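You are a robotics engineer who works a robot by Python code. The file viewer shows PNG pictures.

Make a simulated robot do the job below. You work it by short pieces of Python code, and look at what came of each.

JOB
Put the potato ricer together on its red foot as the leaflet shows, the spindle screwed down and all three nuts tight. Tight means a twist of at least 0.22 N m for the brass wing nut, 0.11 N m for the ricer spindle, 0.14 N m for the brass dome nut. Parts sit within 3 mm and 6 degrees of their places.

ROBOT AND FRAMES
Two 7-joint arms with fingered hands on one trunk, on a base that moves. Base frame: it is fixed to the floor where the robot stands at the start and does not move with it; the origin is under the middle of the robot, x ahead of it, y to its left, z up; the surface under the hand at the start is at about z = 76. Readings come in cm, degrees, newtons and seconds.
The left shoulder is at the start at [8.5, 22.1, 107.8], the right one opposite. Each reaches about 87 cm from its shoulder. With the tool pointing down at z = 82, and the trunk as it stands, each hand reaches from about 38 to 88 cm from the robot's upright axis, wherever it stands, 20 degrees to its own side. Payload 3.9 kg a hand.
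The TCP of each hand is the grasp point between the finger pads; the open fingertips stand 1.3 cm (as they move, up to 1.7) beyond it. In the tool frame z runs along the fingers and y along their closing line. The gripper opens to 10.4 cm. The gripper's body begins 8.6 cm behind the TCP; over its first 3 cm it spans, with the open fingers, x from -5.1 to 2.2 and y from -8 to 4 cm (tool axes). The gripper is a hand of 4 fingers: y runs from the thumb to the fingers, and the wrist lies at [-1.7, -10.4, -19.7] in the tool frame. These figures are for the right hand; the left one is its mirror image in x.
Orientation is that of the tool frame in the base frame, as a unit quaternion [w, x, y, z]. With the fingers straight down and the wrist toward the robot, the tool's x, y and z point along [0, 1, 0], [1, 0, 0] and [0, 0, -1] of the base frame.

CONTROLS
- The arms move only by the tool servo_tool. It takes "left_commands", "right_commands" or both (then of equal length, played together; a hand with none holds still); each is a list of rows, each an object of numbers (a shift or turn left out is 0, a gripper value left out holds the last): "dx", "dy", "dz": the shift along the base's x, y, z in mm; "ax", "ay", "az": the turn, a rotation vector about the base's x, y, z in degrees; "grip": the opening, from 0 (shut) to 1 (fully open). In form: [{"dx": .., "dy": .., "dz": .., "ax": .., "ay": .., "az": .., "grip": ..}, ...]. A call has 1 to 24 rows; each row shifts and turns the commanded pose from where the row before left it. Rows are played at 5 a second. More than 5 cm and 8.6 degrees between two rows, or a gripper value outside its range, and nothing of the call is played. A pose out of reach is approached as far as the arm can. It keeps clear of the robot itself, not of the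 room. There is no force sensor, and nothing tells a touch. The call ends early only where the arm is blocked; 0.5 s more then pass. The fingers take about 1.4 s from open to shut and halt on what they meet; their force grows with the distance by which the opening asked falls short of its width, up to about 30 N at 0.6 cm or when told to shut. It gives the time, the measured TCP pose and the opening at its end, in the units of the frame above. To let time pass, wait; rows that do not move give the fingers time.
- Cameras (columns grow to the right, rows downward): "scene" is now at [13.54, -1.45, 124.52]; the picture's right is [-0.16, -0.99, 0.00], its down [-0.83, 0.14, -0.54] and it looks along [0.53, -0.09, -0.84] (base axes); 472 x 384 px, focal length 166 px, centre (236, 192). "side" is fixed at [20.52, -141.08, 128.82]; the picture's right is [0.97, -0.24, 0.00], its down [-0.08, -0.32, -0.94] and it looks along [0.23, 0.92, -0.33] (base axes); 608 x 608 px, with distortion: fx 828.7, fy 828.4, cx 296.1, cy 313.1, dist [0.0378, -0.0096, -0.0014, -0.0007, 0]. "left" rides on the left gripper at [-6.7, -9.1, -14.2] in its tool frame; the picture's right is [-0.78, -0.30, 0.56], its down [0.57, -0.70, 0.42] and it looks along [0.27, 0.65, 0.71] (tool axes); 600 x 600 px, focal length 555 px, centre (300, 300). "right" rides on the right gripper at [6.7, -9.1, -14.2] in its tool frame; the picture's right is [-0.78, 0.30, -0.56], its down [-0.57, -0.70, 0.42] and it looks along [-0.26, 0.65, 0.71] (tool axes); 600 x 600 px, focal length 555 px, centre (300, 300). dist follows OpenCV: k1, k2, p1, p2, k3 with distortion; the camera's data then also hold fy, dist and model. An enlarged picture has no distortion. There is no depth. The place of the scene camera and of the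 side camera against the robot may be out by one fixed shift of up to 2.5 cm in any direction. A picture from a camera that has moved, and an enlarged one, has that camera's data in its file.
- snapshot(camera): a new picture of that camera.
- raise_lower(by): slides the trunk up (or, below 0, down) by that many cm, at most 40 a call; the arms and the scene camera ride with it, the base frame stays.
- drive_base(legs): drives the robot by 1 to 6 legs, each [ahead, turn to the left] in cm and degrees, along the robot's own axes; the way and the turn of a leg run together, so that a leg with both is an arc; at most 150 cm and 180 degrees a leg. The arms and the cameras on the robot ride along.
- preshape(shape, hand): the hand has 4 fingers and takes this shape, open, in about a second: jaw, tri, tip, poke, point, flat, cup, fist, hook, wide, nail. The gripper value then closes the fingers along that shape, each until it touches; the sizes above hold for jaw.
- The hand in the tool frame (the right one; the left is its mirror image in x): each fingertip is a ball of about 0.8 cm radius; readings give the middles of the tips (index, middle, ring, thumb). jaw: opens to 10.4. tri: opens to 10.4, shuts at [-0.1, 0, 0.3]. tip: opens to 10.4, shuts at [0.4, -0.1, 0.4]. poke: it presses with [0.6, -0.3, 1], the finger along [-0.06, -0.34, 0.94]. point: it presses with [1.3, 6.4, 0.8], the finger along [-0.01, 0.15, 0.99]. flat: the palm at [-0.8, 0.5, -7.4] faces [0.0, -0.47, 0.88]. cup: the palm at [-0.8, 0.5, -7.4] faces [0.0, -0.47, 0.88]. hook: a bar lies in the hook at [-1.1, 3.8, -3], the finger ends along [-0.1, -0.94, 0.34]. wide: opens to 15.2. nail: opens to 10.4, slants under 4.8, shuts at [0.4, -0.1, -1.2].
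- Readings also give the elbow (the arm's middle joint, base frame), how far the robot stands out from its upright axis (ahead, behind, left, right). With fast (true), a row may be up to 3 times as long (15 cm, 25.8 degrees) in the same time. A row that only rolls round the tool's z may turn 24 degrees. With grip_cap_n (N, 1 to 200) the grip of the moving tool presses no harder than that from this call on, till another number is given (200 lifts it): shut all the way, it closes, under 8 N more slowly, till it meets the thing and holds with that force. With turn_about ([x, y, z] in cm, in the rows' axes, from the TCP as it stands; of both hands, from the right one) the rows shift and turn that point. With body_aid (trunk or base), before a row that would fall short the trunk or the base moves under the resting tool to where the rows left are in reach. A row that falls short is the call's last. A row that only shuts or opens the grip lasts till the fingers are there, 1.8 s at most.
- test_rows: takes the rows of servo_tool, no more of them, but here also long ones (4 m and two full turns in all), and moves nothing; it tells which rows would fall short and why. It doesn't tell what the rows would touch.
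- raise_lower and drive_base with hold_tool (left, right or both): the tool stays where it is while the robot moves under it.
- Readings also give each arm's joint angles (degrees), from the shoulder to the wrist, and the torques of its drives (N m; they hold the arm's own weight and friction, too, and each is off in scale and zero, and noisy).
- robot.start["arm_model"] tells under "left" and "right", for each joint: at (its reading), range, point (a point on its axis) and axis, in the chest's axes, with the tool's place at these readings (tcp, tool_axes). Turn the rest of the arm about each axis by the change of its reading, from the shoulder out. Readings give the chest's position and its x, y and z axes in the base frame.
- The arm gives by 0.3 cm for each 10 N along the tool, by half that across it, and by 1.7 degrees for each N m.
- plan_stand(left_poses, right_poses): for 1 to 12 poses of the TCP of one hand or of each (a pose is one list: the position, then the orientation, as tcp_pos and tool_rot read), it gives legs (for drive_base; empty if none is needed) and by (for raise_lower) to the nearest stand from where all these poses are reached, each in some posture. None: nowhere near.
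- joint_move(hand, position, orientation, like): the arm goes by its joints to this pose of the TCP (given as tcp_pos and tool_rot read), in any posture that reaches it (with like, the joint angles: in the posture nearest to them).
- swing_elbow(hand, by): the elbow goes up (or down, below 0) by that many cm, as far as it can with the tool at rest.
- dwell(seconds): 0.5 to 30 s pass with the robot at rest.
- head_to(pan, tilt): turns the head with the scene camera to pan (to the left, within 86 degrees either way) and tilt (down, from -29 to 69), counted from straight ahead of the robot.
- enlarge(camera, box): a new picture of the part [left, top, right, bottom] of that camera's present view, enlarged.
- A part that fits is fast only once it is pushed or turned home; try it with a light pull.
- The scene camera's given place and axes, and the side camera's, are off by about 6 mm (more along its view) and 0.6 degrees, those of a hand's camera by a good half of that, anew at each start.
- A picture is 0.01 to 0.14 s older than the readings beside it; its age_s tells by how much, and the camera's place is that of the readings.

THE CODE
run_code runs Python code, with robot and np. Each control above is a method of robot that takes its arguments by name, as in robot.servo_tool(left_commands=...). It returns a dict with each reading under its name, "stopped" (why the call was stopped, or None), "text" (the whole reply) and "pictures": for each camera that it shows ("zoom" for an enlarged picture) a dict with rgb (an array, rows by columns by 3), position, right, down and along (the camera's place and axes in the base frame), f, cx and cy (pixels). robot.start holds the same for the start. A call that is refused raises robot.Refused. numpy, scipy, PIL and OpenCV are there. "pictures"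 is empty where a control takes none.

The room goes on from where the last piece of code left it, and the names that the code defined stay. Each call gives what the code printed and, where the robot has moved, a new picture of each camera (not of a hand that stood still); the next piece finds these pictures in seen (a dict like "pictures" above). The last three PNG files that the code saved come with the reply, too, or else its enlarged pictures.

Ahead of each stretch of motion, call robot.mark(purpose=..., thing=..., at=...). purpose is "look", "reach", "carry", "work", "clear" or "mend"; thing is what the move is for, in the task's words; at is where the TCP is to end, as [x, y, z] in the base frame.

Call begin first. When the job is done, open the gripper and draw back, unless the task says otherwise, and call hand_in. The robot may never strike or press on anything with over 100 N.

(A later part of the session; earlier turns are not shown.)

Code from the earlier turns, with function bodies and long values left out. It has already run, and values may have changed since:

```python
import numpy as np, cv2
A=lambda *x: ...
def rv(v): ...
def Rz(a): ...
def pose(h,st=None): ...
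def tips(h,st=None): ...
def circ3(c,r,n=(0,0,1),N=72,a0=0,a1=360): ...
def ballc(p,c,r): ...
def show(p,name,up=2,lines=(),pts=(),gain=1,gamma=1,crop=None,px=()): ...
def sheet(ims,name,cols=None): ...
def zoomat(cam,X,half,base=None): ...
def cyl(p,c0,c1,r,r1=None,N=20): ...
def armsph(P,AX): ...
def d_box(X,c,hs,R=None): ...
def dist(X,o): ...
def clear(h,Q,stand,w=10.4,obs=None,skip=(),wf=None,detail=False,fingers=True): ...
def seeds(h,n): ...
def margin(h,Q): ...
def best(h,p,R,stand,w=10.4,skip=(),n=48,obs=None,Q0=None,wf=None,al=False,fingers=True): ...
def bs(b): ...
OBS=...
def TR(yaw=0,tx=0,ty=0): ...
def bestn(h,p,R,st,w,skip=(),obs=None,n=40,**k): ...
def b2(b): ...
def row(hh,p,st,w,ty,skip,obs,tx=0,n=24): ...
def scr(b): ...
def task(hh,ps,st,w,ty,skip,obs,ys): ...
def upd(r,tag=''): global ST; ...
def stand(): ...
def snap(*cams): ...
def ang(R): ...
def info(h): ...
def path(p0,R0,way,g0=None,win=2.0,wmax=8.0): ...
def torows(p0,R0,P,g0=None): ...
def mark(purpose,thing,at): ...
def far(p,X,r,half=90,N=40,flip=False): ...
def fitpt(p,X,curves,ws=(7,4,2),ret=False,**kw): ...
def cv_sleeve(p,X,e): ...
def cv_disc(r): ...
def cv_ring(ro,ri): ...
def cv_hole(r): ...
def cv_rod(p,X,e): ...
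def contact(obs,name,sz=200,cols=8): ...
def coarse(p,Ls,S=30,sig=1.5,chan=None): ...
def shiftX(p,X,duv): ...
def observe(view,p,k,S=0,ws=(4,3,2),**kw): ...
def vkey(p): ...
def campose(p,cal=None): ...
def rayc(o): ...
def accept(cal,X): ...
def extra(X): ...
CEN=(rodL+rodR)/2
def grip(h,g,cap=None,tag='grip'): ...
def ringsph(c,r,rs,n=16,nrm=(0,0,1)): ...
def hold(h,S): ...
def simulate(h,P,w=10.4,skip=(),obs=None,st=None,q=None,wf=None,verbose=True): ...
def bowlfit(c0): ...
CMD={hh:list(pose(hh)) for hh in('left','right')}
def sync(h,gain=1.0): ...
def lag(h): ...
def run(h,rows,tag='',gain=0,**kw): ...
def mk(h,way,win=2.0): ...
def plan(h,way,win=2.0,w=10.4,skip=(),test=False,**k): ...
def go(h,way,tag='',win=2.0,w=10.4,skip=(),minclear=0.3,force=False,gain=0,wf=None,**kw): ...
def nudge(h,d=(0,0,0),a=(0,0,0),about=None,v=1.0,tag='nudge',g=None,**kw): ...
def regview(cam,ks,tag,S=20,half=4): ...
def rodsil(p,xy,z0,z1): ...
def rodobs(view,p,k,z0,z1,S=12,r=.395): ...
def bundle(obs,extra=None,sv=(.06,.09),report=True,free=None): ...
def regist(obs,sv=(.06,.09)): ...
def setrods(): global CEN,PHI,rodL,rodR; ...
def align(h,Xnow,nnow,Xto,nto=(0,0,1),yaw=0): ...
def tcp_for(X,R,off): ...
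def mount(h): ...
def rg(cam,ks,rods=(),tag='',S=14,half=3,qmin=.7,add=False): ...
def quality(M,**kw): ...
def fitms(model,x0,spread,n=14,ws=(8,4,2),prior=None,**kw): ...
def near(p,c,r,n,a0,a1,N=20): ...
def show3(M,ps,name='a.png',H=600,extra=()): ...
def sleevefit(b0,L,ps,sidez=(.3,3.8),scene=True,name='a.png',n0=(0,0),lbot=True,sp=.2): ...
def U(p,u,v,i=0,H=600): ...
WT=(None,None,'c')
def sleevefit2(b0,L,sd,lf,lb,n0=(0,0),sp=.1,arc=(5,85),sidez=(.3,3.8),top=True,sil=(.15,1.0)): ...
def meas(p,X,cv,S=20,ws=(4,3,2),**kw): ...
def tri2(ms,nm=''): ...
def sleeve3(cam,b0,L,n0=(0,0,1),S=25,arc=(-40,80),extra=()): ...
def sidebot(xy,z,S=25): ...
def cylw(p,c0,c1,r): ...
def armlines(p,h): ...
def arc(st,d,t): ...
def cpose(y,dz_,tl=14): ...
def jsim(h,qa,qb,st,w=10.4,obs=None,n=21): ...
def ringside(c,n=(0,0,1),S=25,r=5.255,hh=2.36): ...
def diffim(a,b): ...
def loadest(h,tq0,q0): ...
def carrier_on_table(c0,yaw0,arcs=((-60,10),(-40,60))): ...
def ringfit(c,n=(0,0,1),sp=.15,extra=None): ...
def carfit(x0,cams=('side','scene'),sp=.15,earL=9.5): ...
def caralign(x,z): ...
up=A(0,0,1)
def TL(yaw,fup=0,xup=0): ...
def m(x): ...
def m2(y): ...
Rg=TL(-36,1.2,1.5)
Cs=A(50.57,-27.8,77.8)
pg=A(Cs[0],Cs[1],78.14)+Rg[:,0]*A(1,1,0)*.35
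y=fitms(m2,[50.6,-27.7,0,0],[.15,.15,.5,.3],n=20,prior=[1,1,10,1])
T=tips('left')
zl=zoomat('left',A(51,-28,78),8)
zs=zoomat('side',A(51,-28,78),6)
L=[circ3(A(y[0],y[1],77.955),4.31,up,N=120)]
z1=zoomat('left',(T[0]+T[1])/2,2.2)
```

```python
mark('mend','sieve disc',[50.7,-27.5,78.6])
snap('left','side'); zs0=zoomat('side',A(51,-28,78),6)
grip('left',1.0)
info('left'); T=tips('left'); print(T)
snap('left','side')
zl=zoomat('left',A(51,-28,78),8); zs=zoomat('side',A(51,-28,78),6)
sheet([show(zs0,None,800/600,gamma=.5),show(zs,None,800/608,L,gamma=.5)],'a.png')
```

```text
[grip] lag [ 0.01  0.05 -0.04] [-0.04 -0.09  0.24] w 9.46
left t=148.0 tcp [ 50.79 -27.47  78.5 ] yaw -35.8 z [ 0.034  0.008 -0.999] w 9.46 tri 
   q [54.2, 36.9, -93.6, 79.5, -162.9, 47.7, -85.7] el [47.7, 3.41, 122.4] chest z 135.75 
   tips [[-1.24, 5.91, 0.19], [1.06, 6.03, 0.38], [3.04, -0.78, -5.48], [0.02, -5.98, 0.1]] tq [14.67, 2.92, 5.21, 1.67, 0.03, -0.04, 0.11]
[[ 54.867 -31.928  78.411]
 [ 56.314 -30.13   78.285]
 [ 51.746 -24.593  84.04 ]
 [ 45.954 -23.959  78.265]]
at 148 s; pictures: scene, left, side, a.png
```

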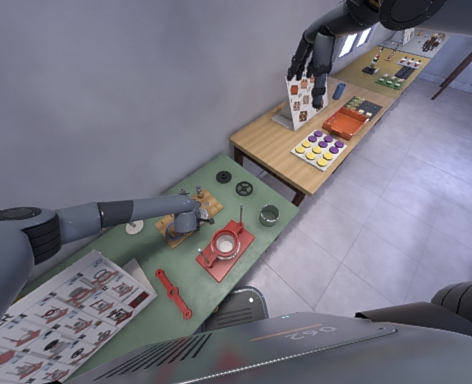

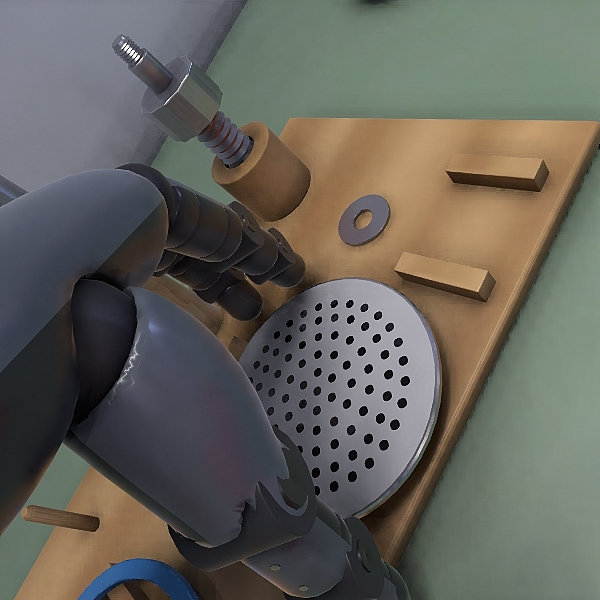

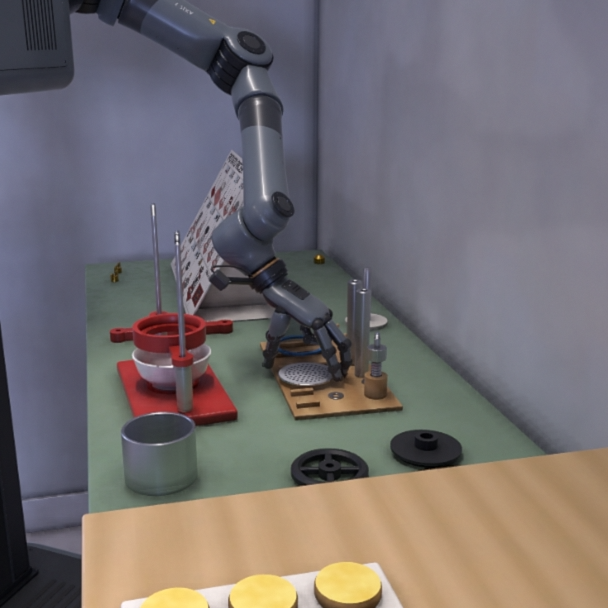

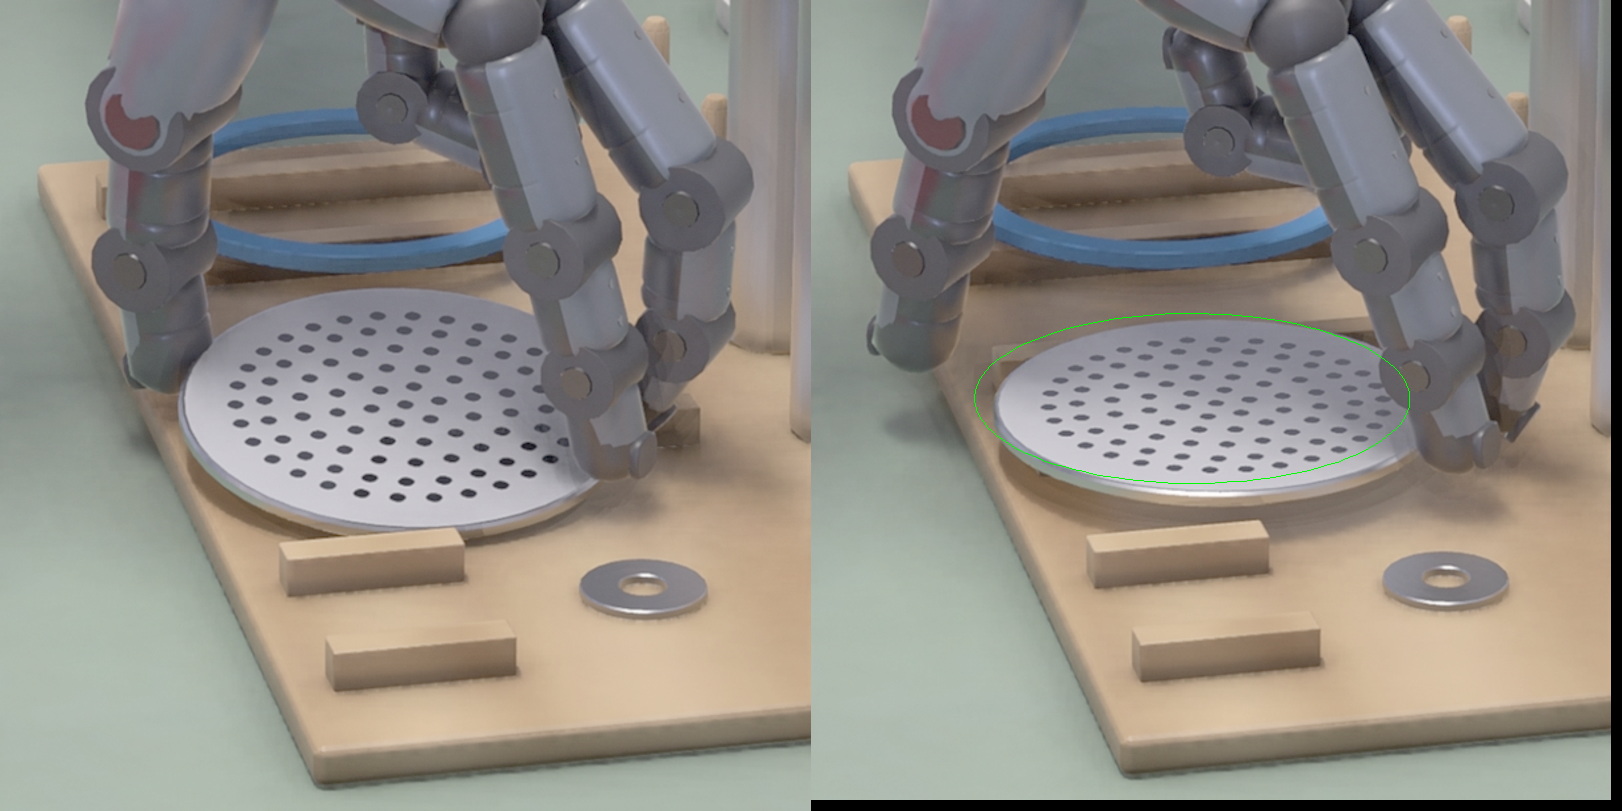

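```python
y=fitms(m2,[50.95,-28.1,0,0],[.1,.1,.3,.3],n=20,prior=[1,1,1,1])
Cs=A(y[0],y[1],77.8)
Rg=TL(-36,.2,.3); u=Rg[:,1]*A(1,1,0); xx=Rg[:,0]*A(1,1,0)
pg=A(Cs[0],Cs[1],78.06)-.25*u+.1*xx
mark('reach','sieve disc',list(pg))
go('left',[dict(p=pg,R=Rg,v=.25)],w=10.2,wf=WT,win=0,force=True)
info('left'); T=tips('left'); print(T,np.linalg.norm((T-Cs)[:,:2],axis=1))
snap('left','side')
zl=zoomat('left',A(51,-28,78),8); zs=zoomat('side',A(51,-28,78),6)
show3(m2(y)+[(q,ballc(q,t,.78)) for q in(zl,zs) for t in T[[0,1,3]]],[zl,zs],'a.png',800)
z2=zoomat('side',A(55.3,-31,77.8),2); z3=zoomat('side',A(46.5,-24.5,77.8),2)
sheet([show(z2,None,900/608,gamma=.6),show(z3,None,900/608,gamma=.6)],'b.png')
```

```text
fit [ 51.019 -28.298   0.873   0.146] q ['0.58', '0.58', '0.58', '0.58']
sim: rows 3 min clear -0.5 sieve at row 3.0 end clear -0.5 sieve min margin 1 max err 0.00 q end [  54.   36.  -93.   77. -161.   45.  -87.] 
  [] lag [-0.12  0.11 -0.09] [-0.07 -0.02  0.  ] w 9.41
left t=149.3 tcp [ 50.76 -27.96  77.97] yaw -36.0 z [ 0.006  0.001 -1.   ] w 9.41 tri 
   q [54.1, 36.0, -93.4, 76.8, -161.0, 44.8, -86.8] el [47.32, 3.3, 122.52] chest z 135.75 
   tips [[-1.26, 5.84, 0.26], [1.06, 6.03, 0.38], [3.04, -0.78, -5.48], [0.02, -5.98, 0.1]] tq [13.81, 3.43, 5.05, 2.1, -0.06, -0.03, 0.21]
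[[ 54.746 -32.412  77.731]
 [ 56.264 -30.646  77.622]
 [ 51.881 -25.047  83.46 ]
 [ 45.934 -24.429  77.843]] [5.55  5.746 3.364 6.39 ]
at 151 s; pictures: scene, left, side, a.png, b.png
```

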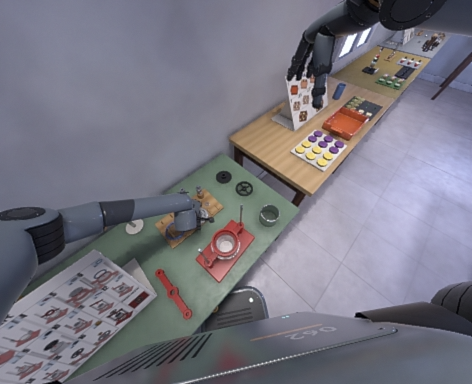

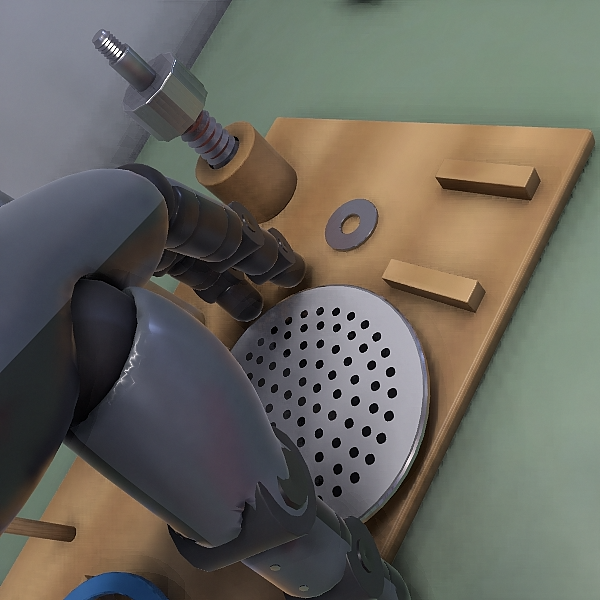

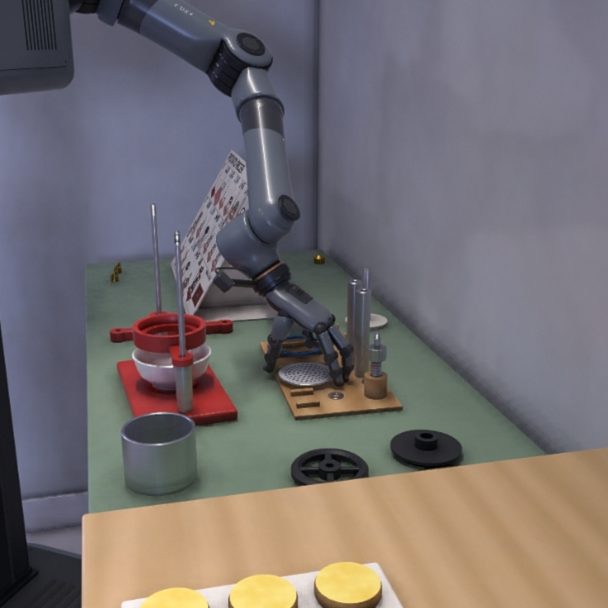

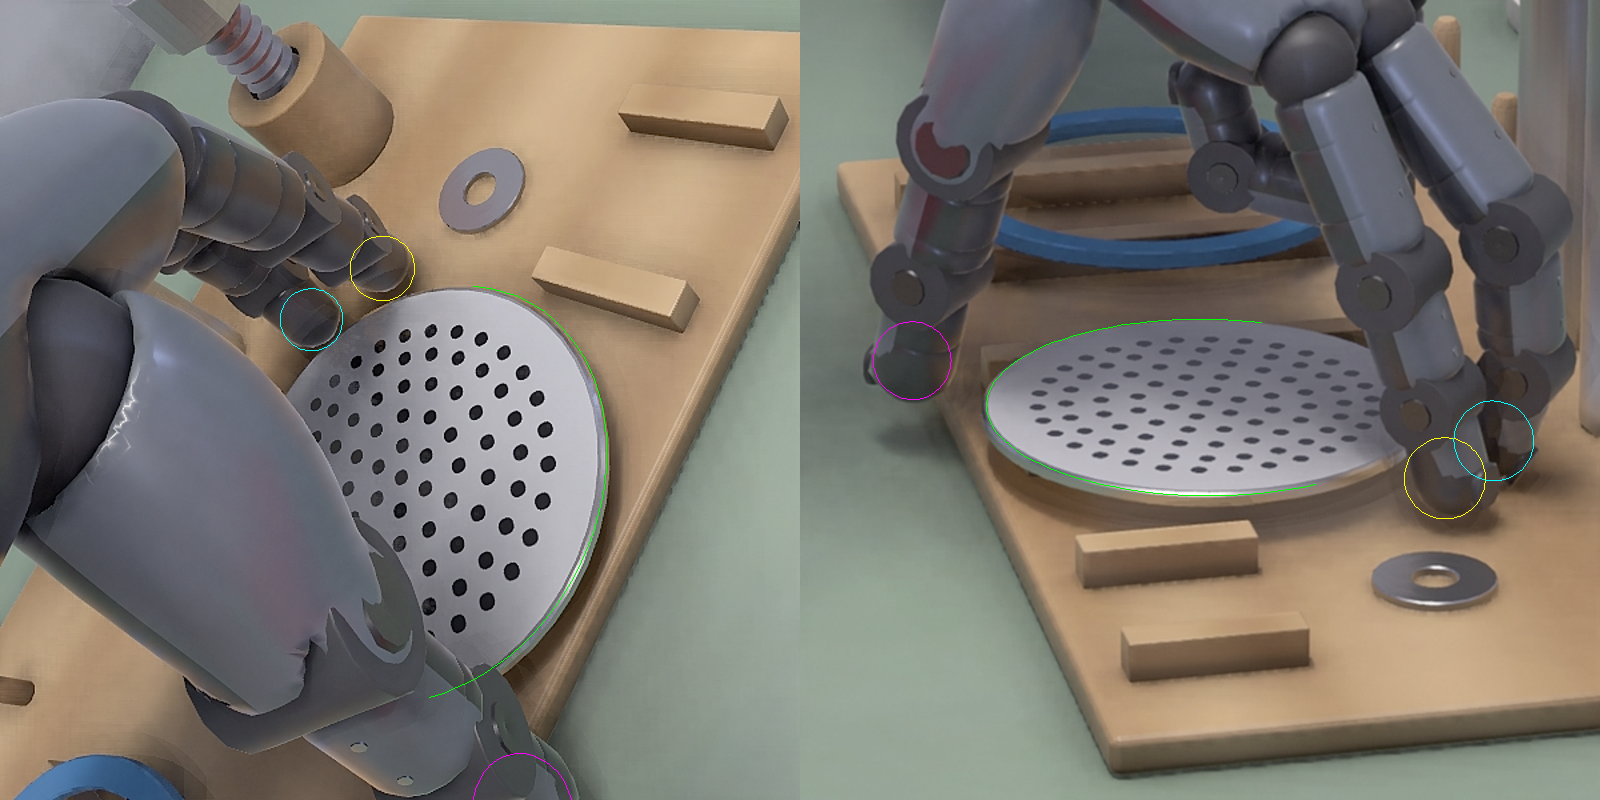

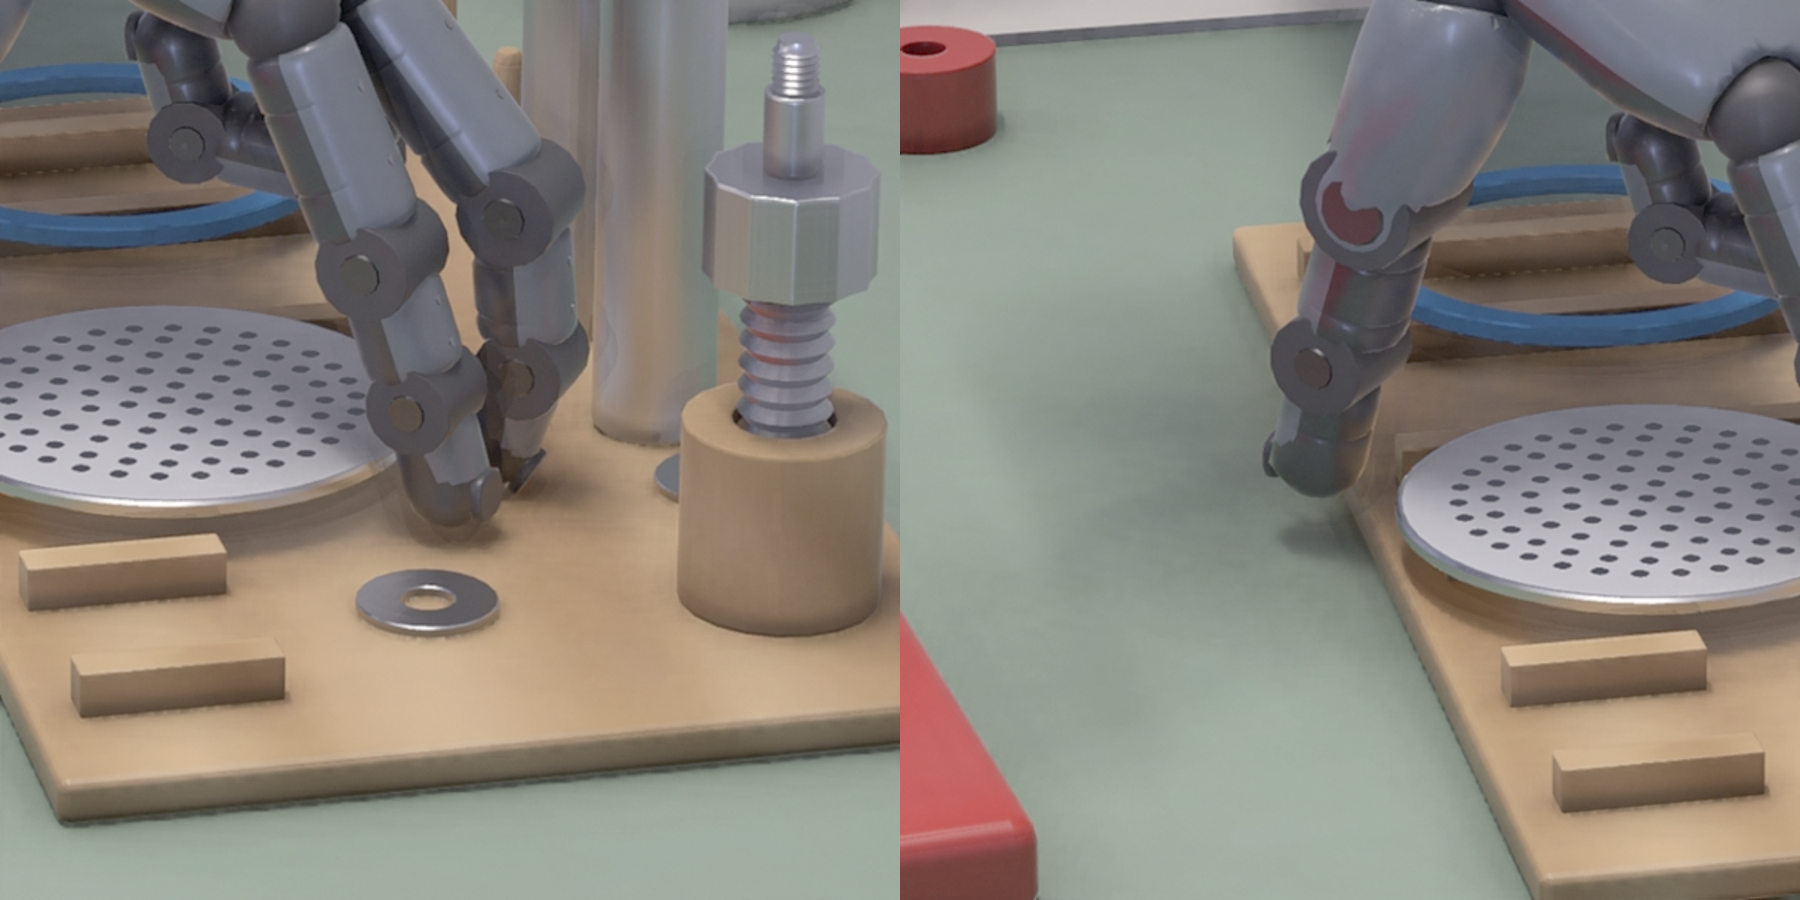

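```python
grip('left',0,cap=10)
info('left'); T=tips('left'); print(T)
snap('left','side')
zl=zoomat('left',A(51,-28,78),8); zs=zoomat('side',A(51,-28,78),6)
y=fitms(m2,[50.55,-27.85,0,0],[.15,.15,.5,.3],n=20,prior=[1,1,10,1]); print(np.linalg.norm((T-A(y[0],y[1],0))[:,:2],axis=1))
z1=zoomat('left',(T[0]+T[1])/2,2.2)
sheet([show(z1,None,800/600,gamma=.5),show(zs,None,800/608,gamma=.5)],'a.png')
```

```text
[grip] lag [-0.12  0.12 -0.08] [-0.07 -0.02  0.  ] w 8.63
left t=154.0 tcp [ 50.76 -27.95  77.98] yaw -36.0 z [ 0.006  0.001 -1.   ] w 8.63 tri 
   q [54.0, 36.0, -93.3, 76.9, -161.2, 44.9, -86.7] el [47.41, 3.32, 122.23] chest z 135.75 
   tips [[-1.16, 5.18, 0.34], [1.13, 5.06, 0.34], [3.04, -0.78, -5.48], [0.02, -5.08, 0.28]] tq [14.28, 3.62, 4.9, 2.07, 0.07, -0.01, 0.16]
[[ 54.271 -31.933  77.658]
 [ 55.52  -30.01   77.668]
 [ 51.881 -25.037  83.47 ]
 [ 46.664 -24.948  77.677]]
  fit [ 50.813 -28.057   0.072  -0.553] q ['0.53', '0.53', '0.53', '0.53']
[5.194 5.096 3.203 5.185]
at 154 s; pictures: scene, left, side, a.png
```

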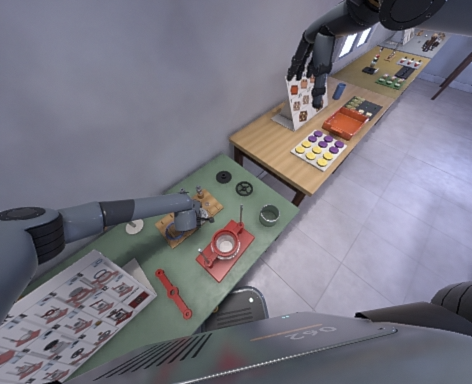

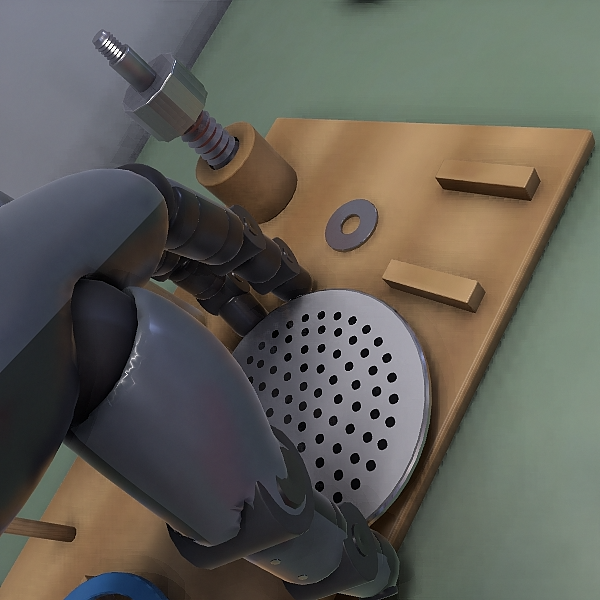

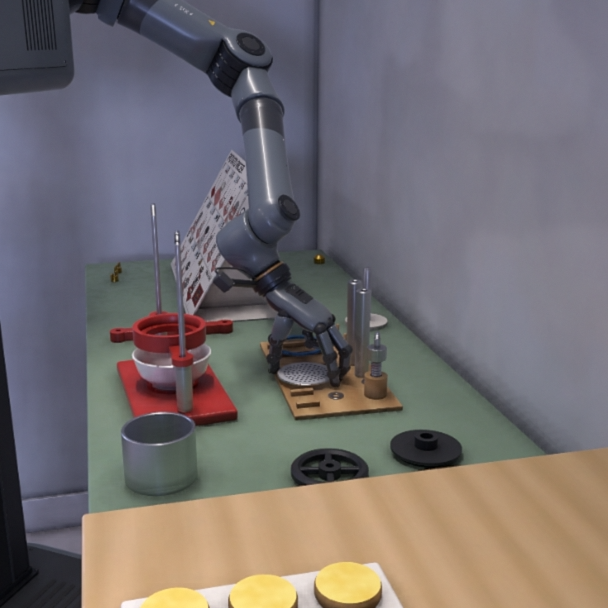

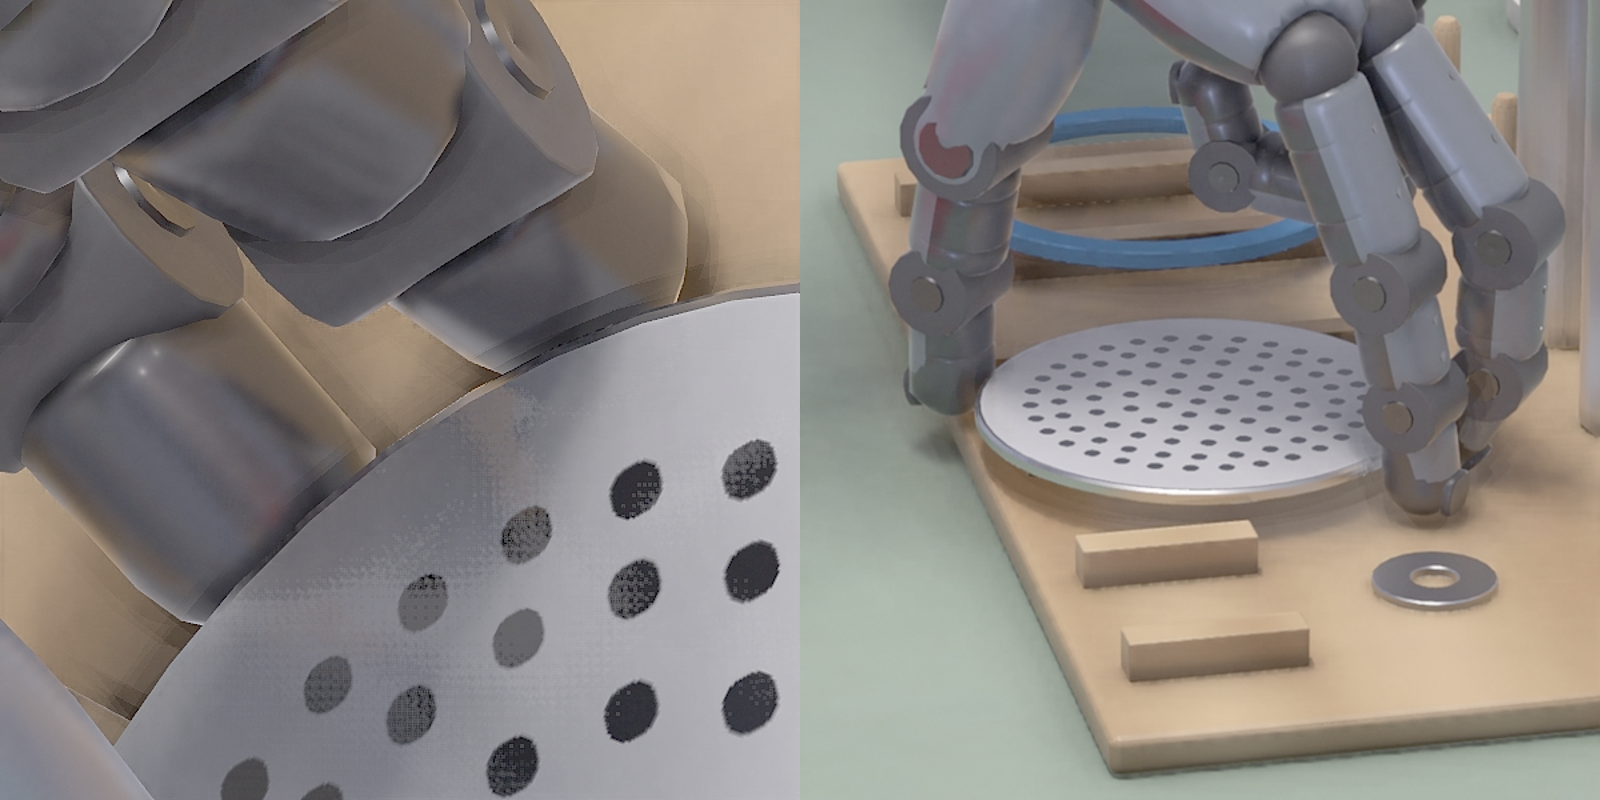

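```python
mark('carry','sieve disc',[30.6,-27,88.5])
Xs=A(y[0],y[1],77.8); p0,R0=pose('left'); offS=(Xs-p0)@R0
nudge('left',(0,0,.5),v=.25)
info('left'); T=tips('left'); print(T)
snap('left','side')
zs=zoomat('side',A(51,-28,78),6)
L=[circ3(A(y[0],y[1],77.955+pose('left')[0][2]-p0[2]),4.31,up,N=120)]
z1=zoomat('left',(T[0]+T[1])/2,2.2)
sheet([show(z1,None,800/600,gamma=.5),show(zs,None,800/608,L,gamma=.5)],'a.png')
```

```text
[nudge] lag [0.   0.13 0.  ] [-0.07 -0.02  0.  ] w 8.42
left t=154.9 tcp [ 50.88 -27.94  78.56] yaw -36.0 z [ 0.006  0.001 -1.   ] w 8.42 tri 
   q [54.5, 36.6, -93.3, 78.0, -160.7, 45.4, -86.8] el [47.36, 3.46, 122.61] chest z 135.65 
   tips [[-1.04, 5.06, 0.39], [1.17, 4.96, 0.32], [2.97, -0.67, -6.19], [0.02, -4.83, 0.28]] tq [14.91, 3.53, 5.37, 1.91, -0.01, -0.12, 0.17]
[[ 54.365 -31.755  78.188]
 [ 55.582 -29.908  78.268]
 [ 52.045 -25.149  84.76 ]
 [ 46.986 -25.085  78.258]]
at 155 s; pictures: scene, left, side, a.png
```

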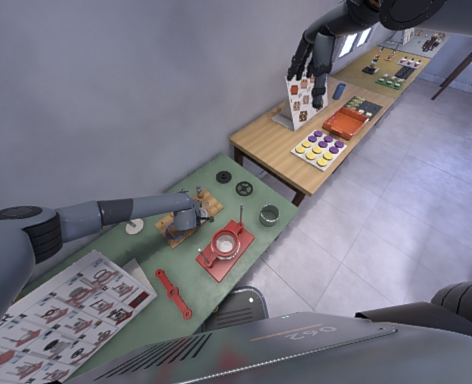

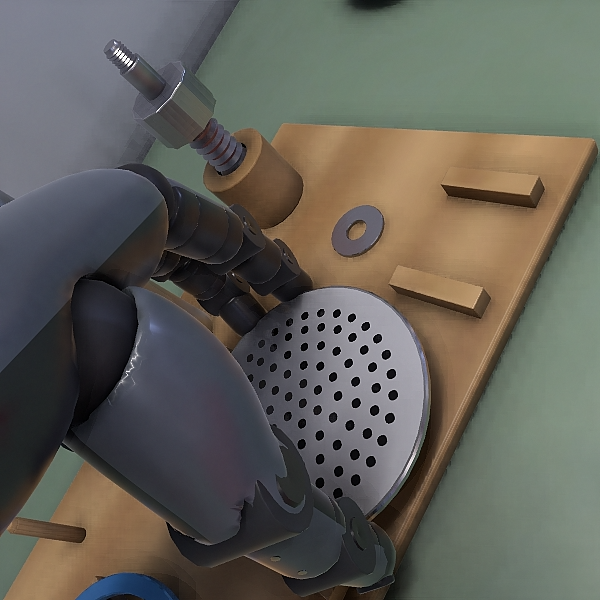

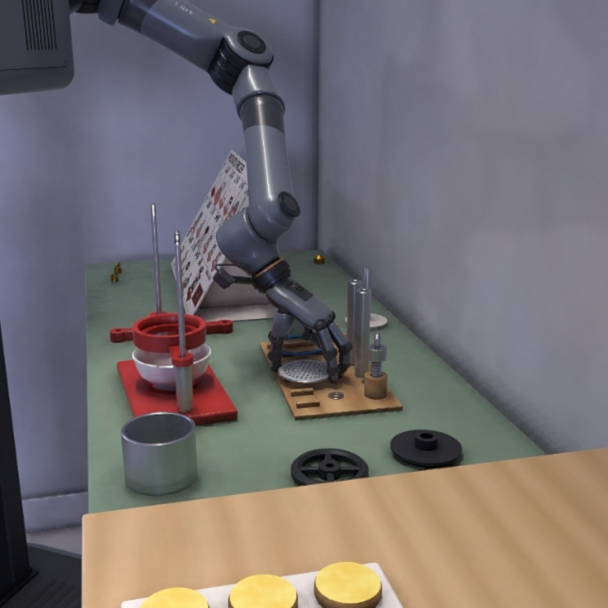

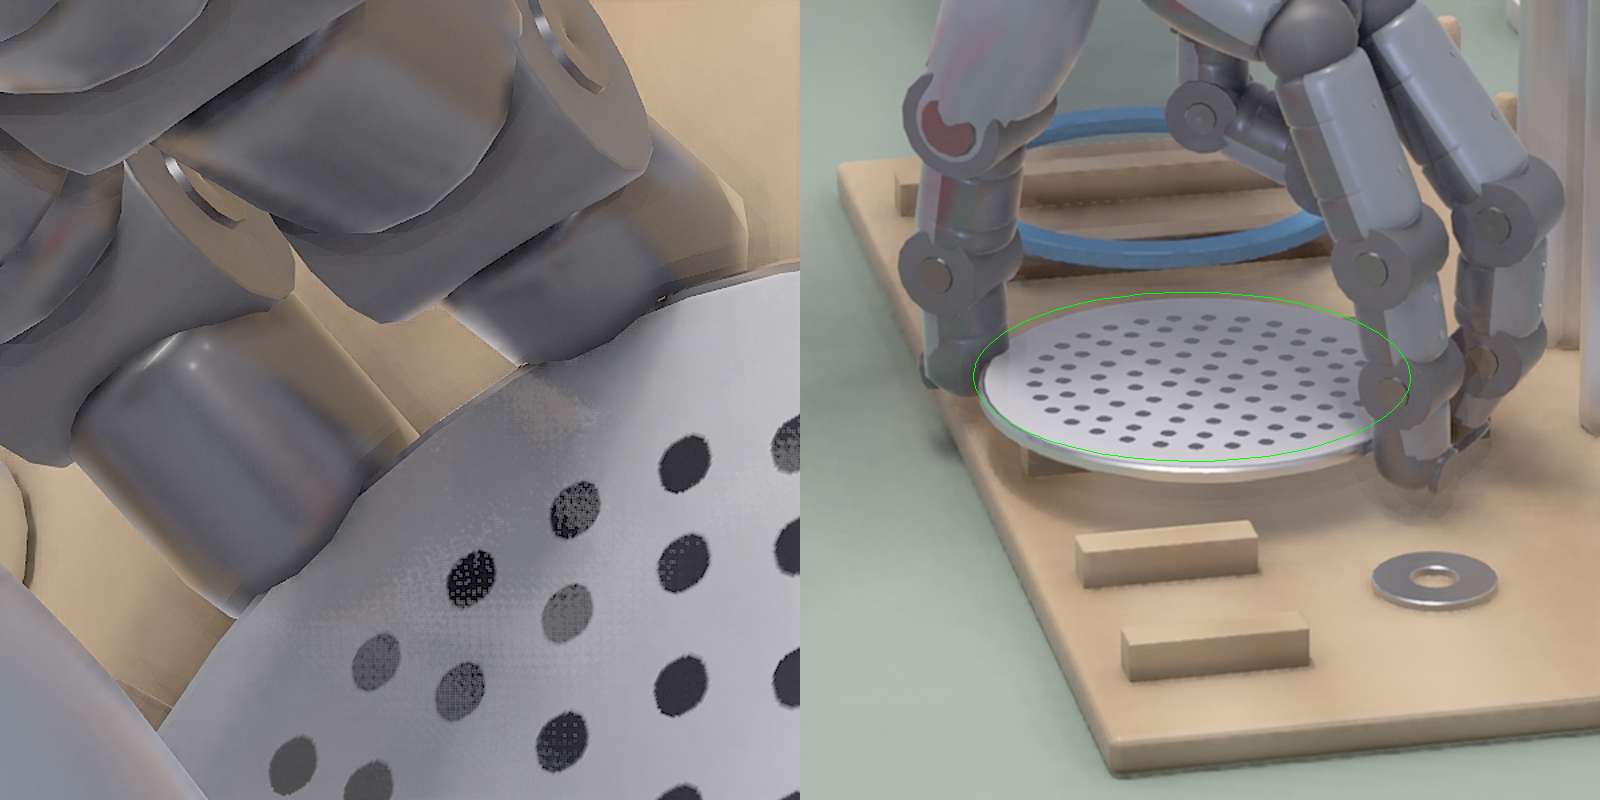

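```python
z1o=z1
snap('left','side')
z1=zoomat('left',(T[0]+T[1])/2,2.2); zs=zoomat('side',A(51,-28,78),6)
sheet([show(z1,None,800/600,gamma=.5),show(zs,None,800/608,L,gamma=.5)],'a.png')
def m(x):
    nn=rv(A(x[3],x[4],0))@up; cc=A(*x[:3]); r=4.31
    return [(zs,circ3(cc,r,nn,N=60,a0=-300,a1=-75)) ,(zl,circ3(cc,r,nn,N=40,a0=130,a1=280))]
zl=zoomat('left',A(51,-28,78),8)
x=fitms(m,[50.95,-28.05,78.42,0,0],[.05,.05,.03,.5,.5],n=20,prior=[1,1,1,3,3])
show3(m(x),[zl,zs],'b.png',800)
```

```text
fit [ 50.948 -28.145  78.433   0.074  -0.046] q ['0.63', '0.63', '0.63', '0.63']
at 155 s; pictures: a.png, b.png
```

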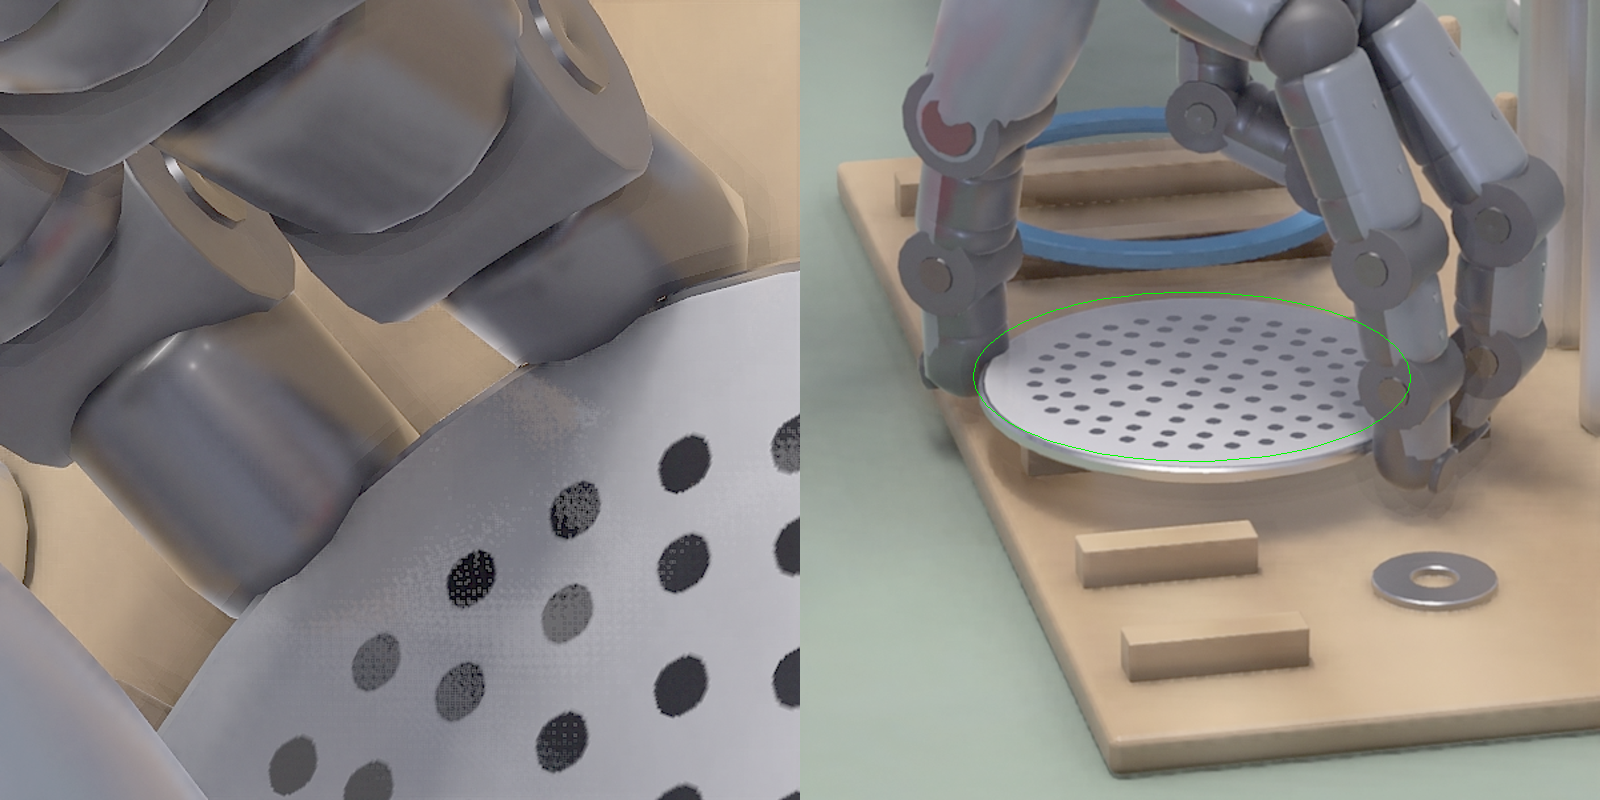

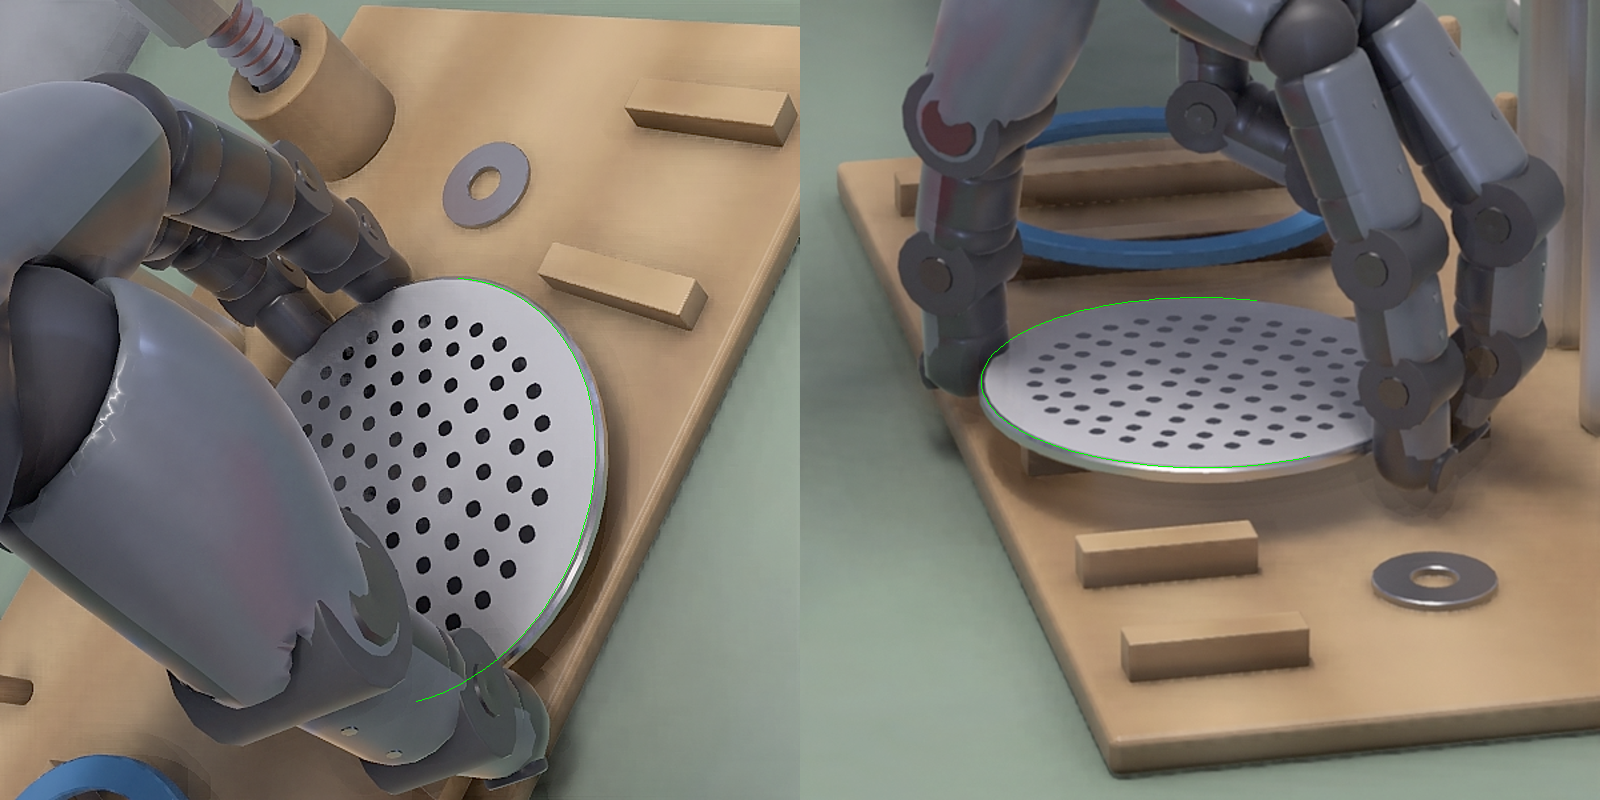

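```python
OBS.pop('sieve',None)
p0,R0=pose('left'); Xs=A(*x[:3]); offS=(Xs-p0)@R0
hold('left',ringsph(Xs-A(0,0,.15),4.25,.15,24))
Rt=Rz(14)@R0; pt=tcp_for(A(*CEN[:2],88.9),Rt,offS)
pc,Rc=CMD['left']
way=[dict(p=pc+A(0,0,1.6),v=.8),dict(p=pc+A(-2,0,7),v=2),dict(p=A(41,-27.2,91.3),R=Rz(10)@R0,v=2.2),dict(p=pt+A(1,0,1.8),R=Rt,v=2),dict(p=pt,v=.9)]
go('left',way,w=8.6,wf=WT,win=2,gain=0,minclear=.2)
info('left'); T=tips('left'); print(T)
snap('scene','left','side')
p1,R1=pose('left'); Xs=p1+R1@offS; print(Xs)
zs=zoomat('side',Xs,7); zl=zoomat('left',Xs,9)
x=fitms(m,[*Xs,0,0],[.05,.05,.03,.5,.5],n=20,prior=[1,1,1,3,3])
cc=A(*CEN[:2],87.25)
show3(m(x),[zl,zs],'a.png',800,extra=[circ3(cc,5.255,up,N=100),circ3(cc,4.7,up,N=100)])
```

```text
sim: rows 19 min clear 0.5 carrier at row 19.0 end clear 0.5 carrier min margin 2 max err 0.01 q end [  55.   28.  -91.  110. -162.   93.  -65.]  held: rA 0.6@0.5, rB 0.6@0.5, rC 1.0@0.5
  [] lag [-0.13  0.09 -0.1 ] [0.08 0.21 0.24] w 8.42
left t=159.3 tcp [ 30.32 -26.77  88.93] yaw -21.8 z [ 0.002  0.004 -1.   ] w 8.42 tri 
   q [70.3, 23.0, -103.5, 107.8, -149.7, 87.4, -51.3] el [45.73, -5.57, 127.15] chest z 135.61 
   tips [[-1.04, 5.06, 0.39], [1.17, 4.96, 0.32], [3.04, -0.5, -6.38], [0.02, -4.83, 0.28]] tq [11.62, 1.82, 5.82, 3.12, 0.09, 0.45, 0.12]
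[[ 34.635 -29.61   88.538]
 [ 35.361 -27.521  88.618]
 [ 30.969 -23.786  95.323]
 [ 25.842 -24.96   88.647]]
[ 30.436 -26.952  88.802]
  fit [ 30.413 -26.905  88.862   0.72    0.006] q ['0.53', '0.52', '0.52', '0.52']
at 159 s; pictures: scene, left, side, a.png
```

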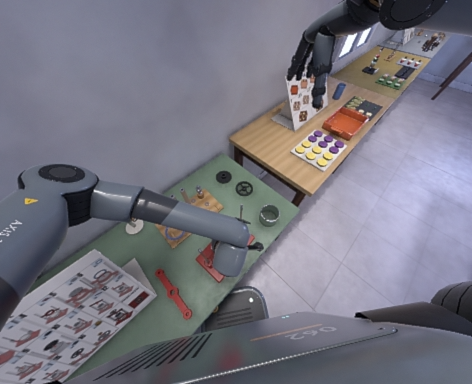

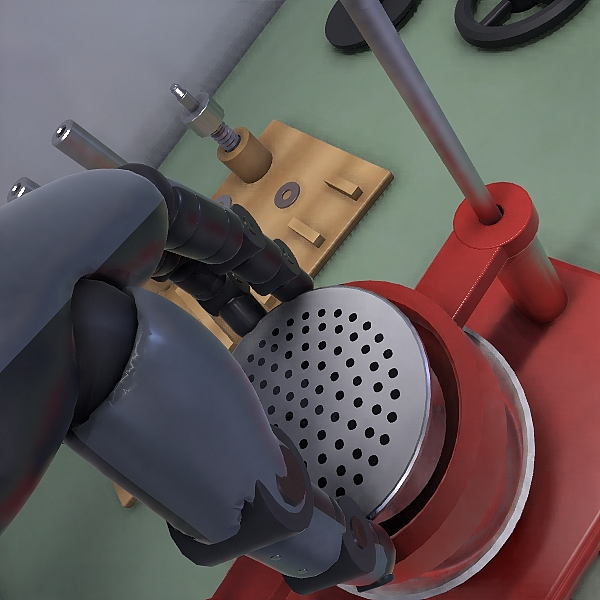

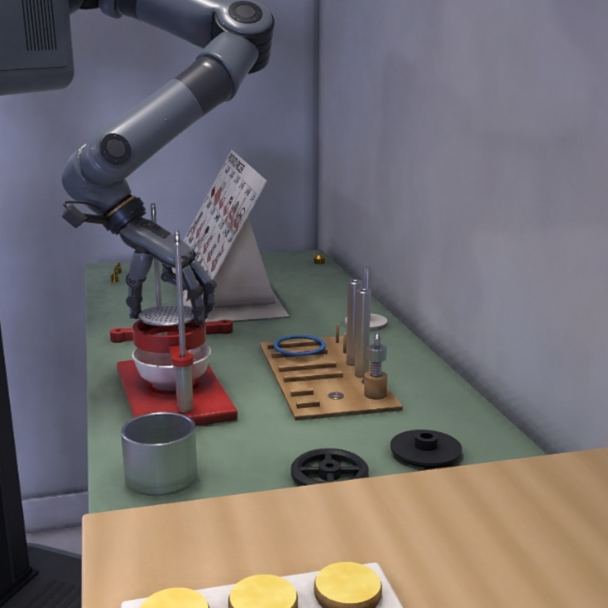

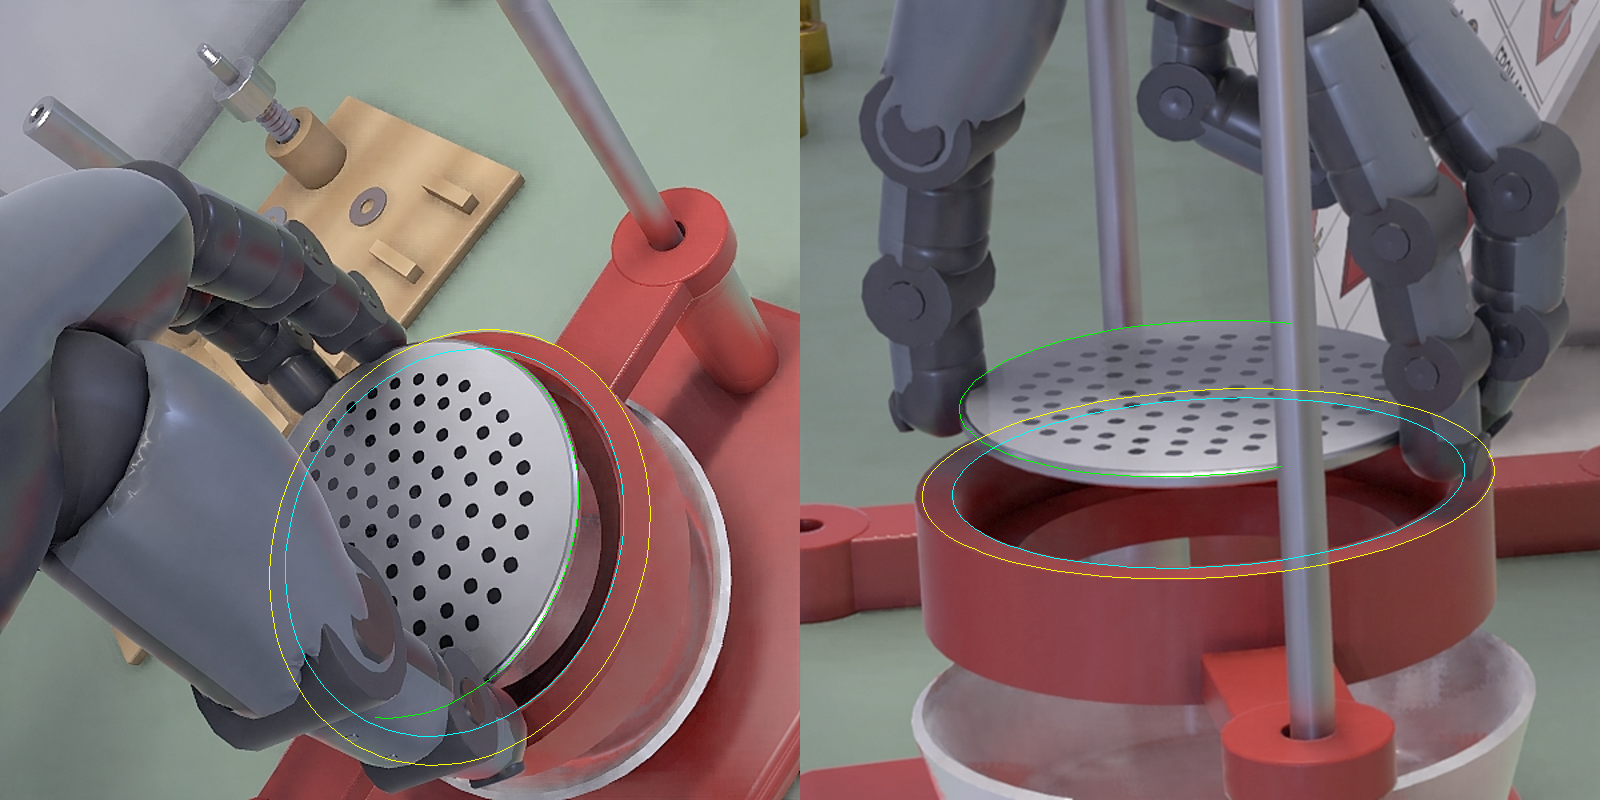

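```python
def mc(v):
    cc=A(v[0],v[1],v[2])
    return [(zs,near(zs,cc,5.255,up,-80,20)),(zs,near(zs,cc-up*2.37,5.255,up,-70,-10))]+[(zs,L) for L in cyl(zs,cc-up*2.1,cc-up*.3,5.255,N=8)]+[(zl,circ3(cc,5.255,up,N=30,a0=200,a1=255)),(zl,circ3(cc,5.255,up,N=12,a0=290,a1=312)),(zl,circ3(cc,4.7,up,N=30,a0=190,a1=240))]
v=fitms(mc,[30.5,-27.04,87.25],[.04,.04,.02],n=12,prior=[1,1,.1]); CAR=A(*v)
show3(mc(v),[zl,zs],'a.png',800)
Xs2=(A(*x[:3])+Xs)/2
d=A(CAR[0]-Xs2[0],CAR[1]-Xs2[1],-.45); print(d)
nudge('left',d,v=.25)
info('left'); T=tips('left'); print(T); p1,R1=pose('left'); print(p1+R1@offS)
```

```text
fit [ 30.444 -27.039  87.248] q ['0.36', '0.36', '0.36', '0.36']
[ 0.019 -0.111 -0.45 ]
  [nudge] lag [0.07 0.07 0.02] [-0.36  0.05  0.14] w 8.45
left t=160.1 tcp [ 30.54 -26.9   88.6 ] yaw -21.9 z [ 0.005 -0.004 -1.   ] w 8.45 tri 
   q [69.9, 22.6, -103.9, 107.0, -150.5, 87.2, -51.1] el [46.06, -5.93, 126.71] chest z 135.61 
   tips [[-1.04, 5.06, 0.39], [1.17, 4.96, 0.32], [3.04, -0.5, -6.38], [0.07, -4.9, 0.27]] tq [11.71, 0.82, 5.32, 2.64, -0.04, 0.41, 0.17]
[[ 34.851 -29.75   88.243]
 [ 35.581 -27.662  88.308]
 [ 31.176 -23.868  94.972]
 [ 26.02  -25.012  88.3  ]]
[ 30.656 -27.083  88.474]
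at 160 s; pictures: scene, left, side, a.png
```

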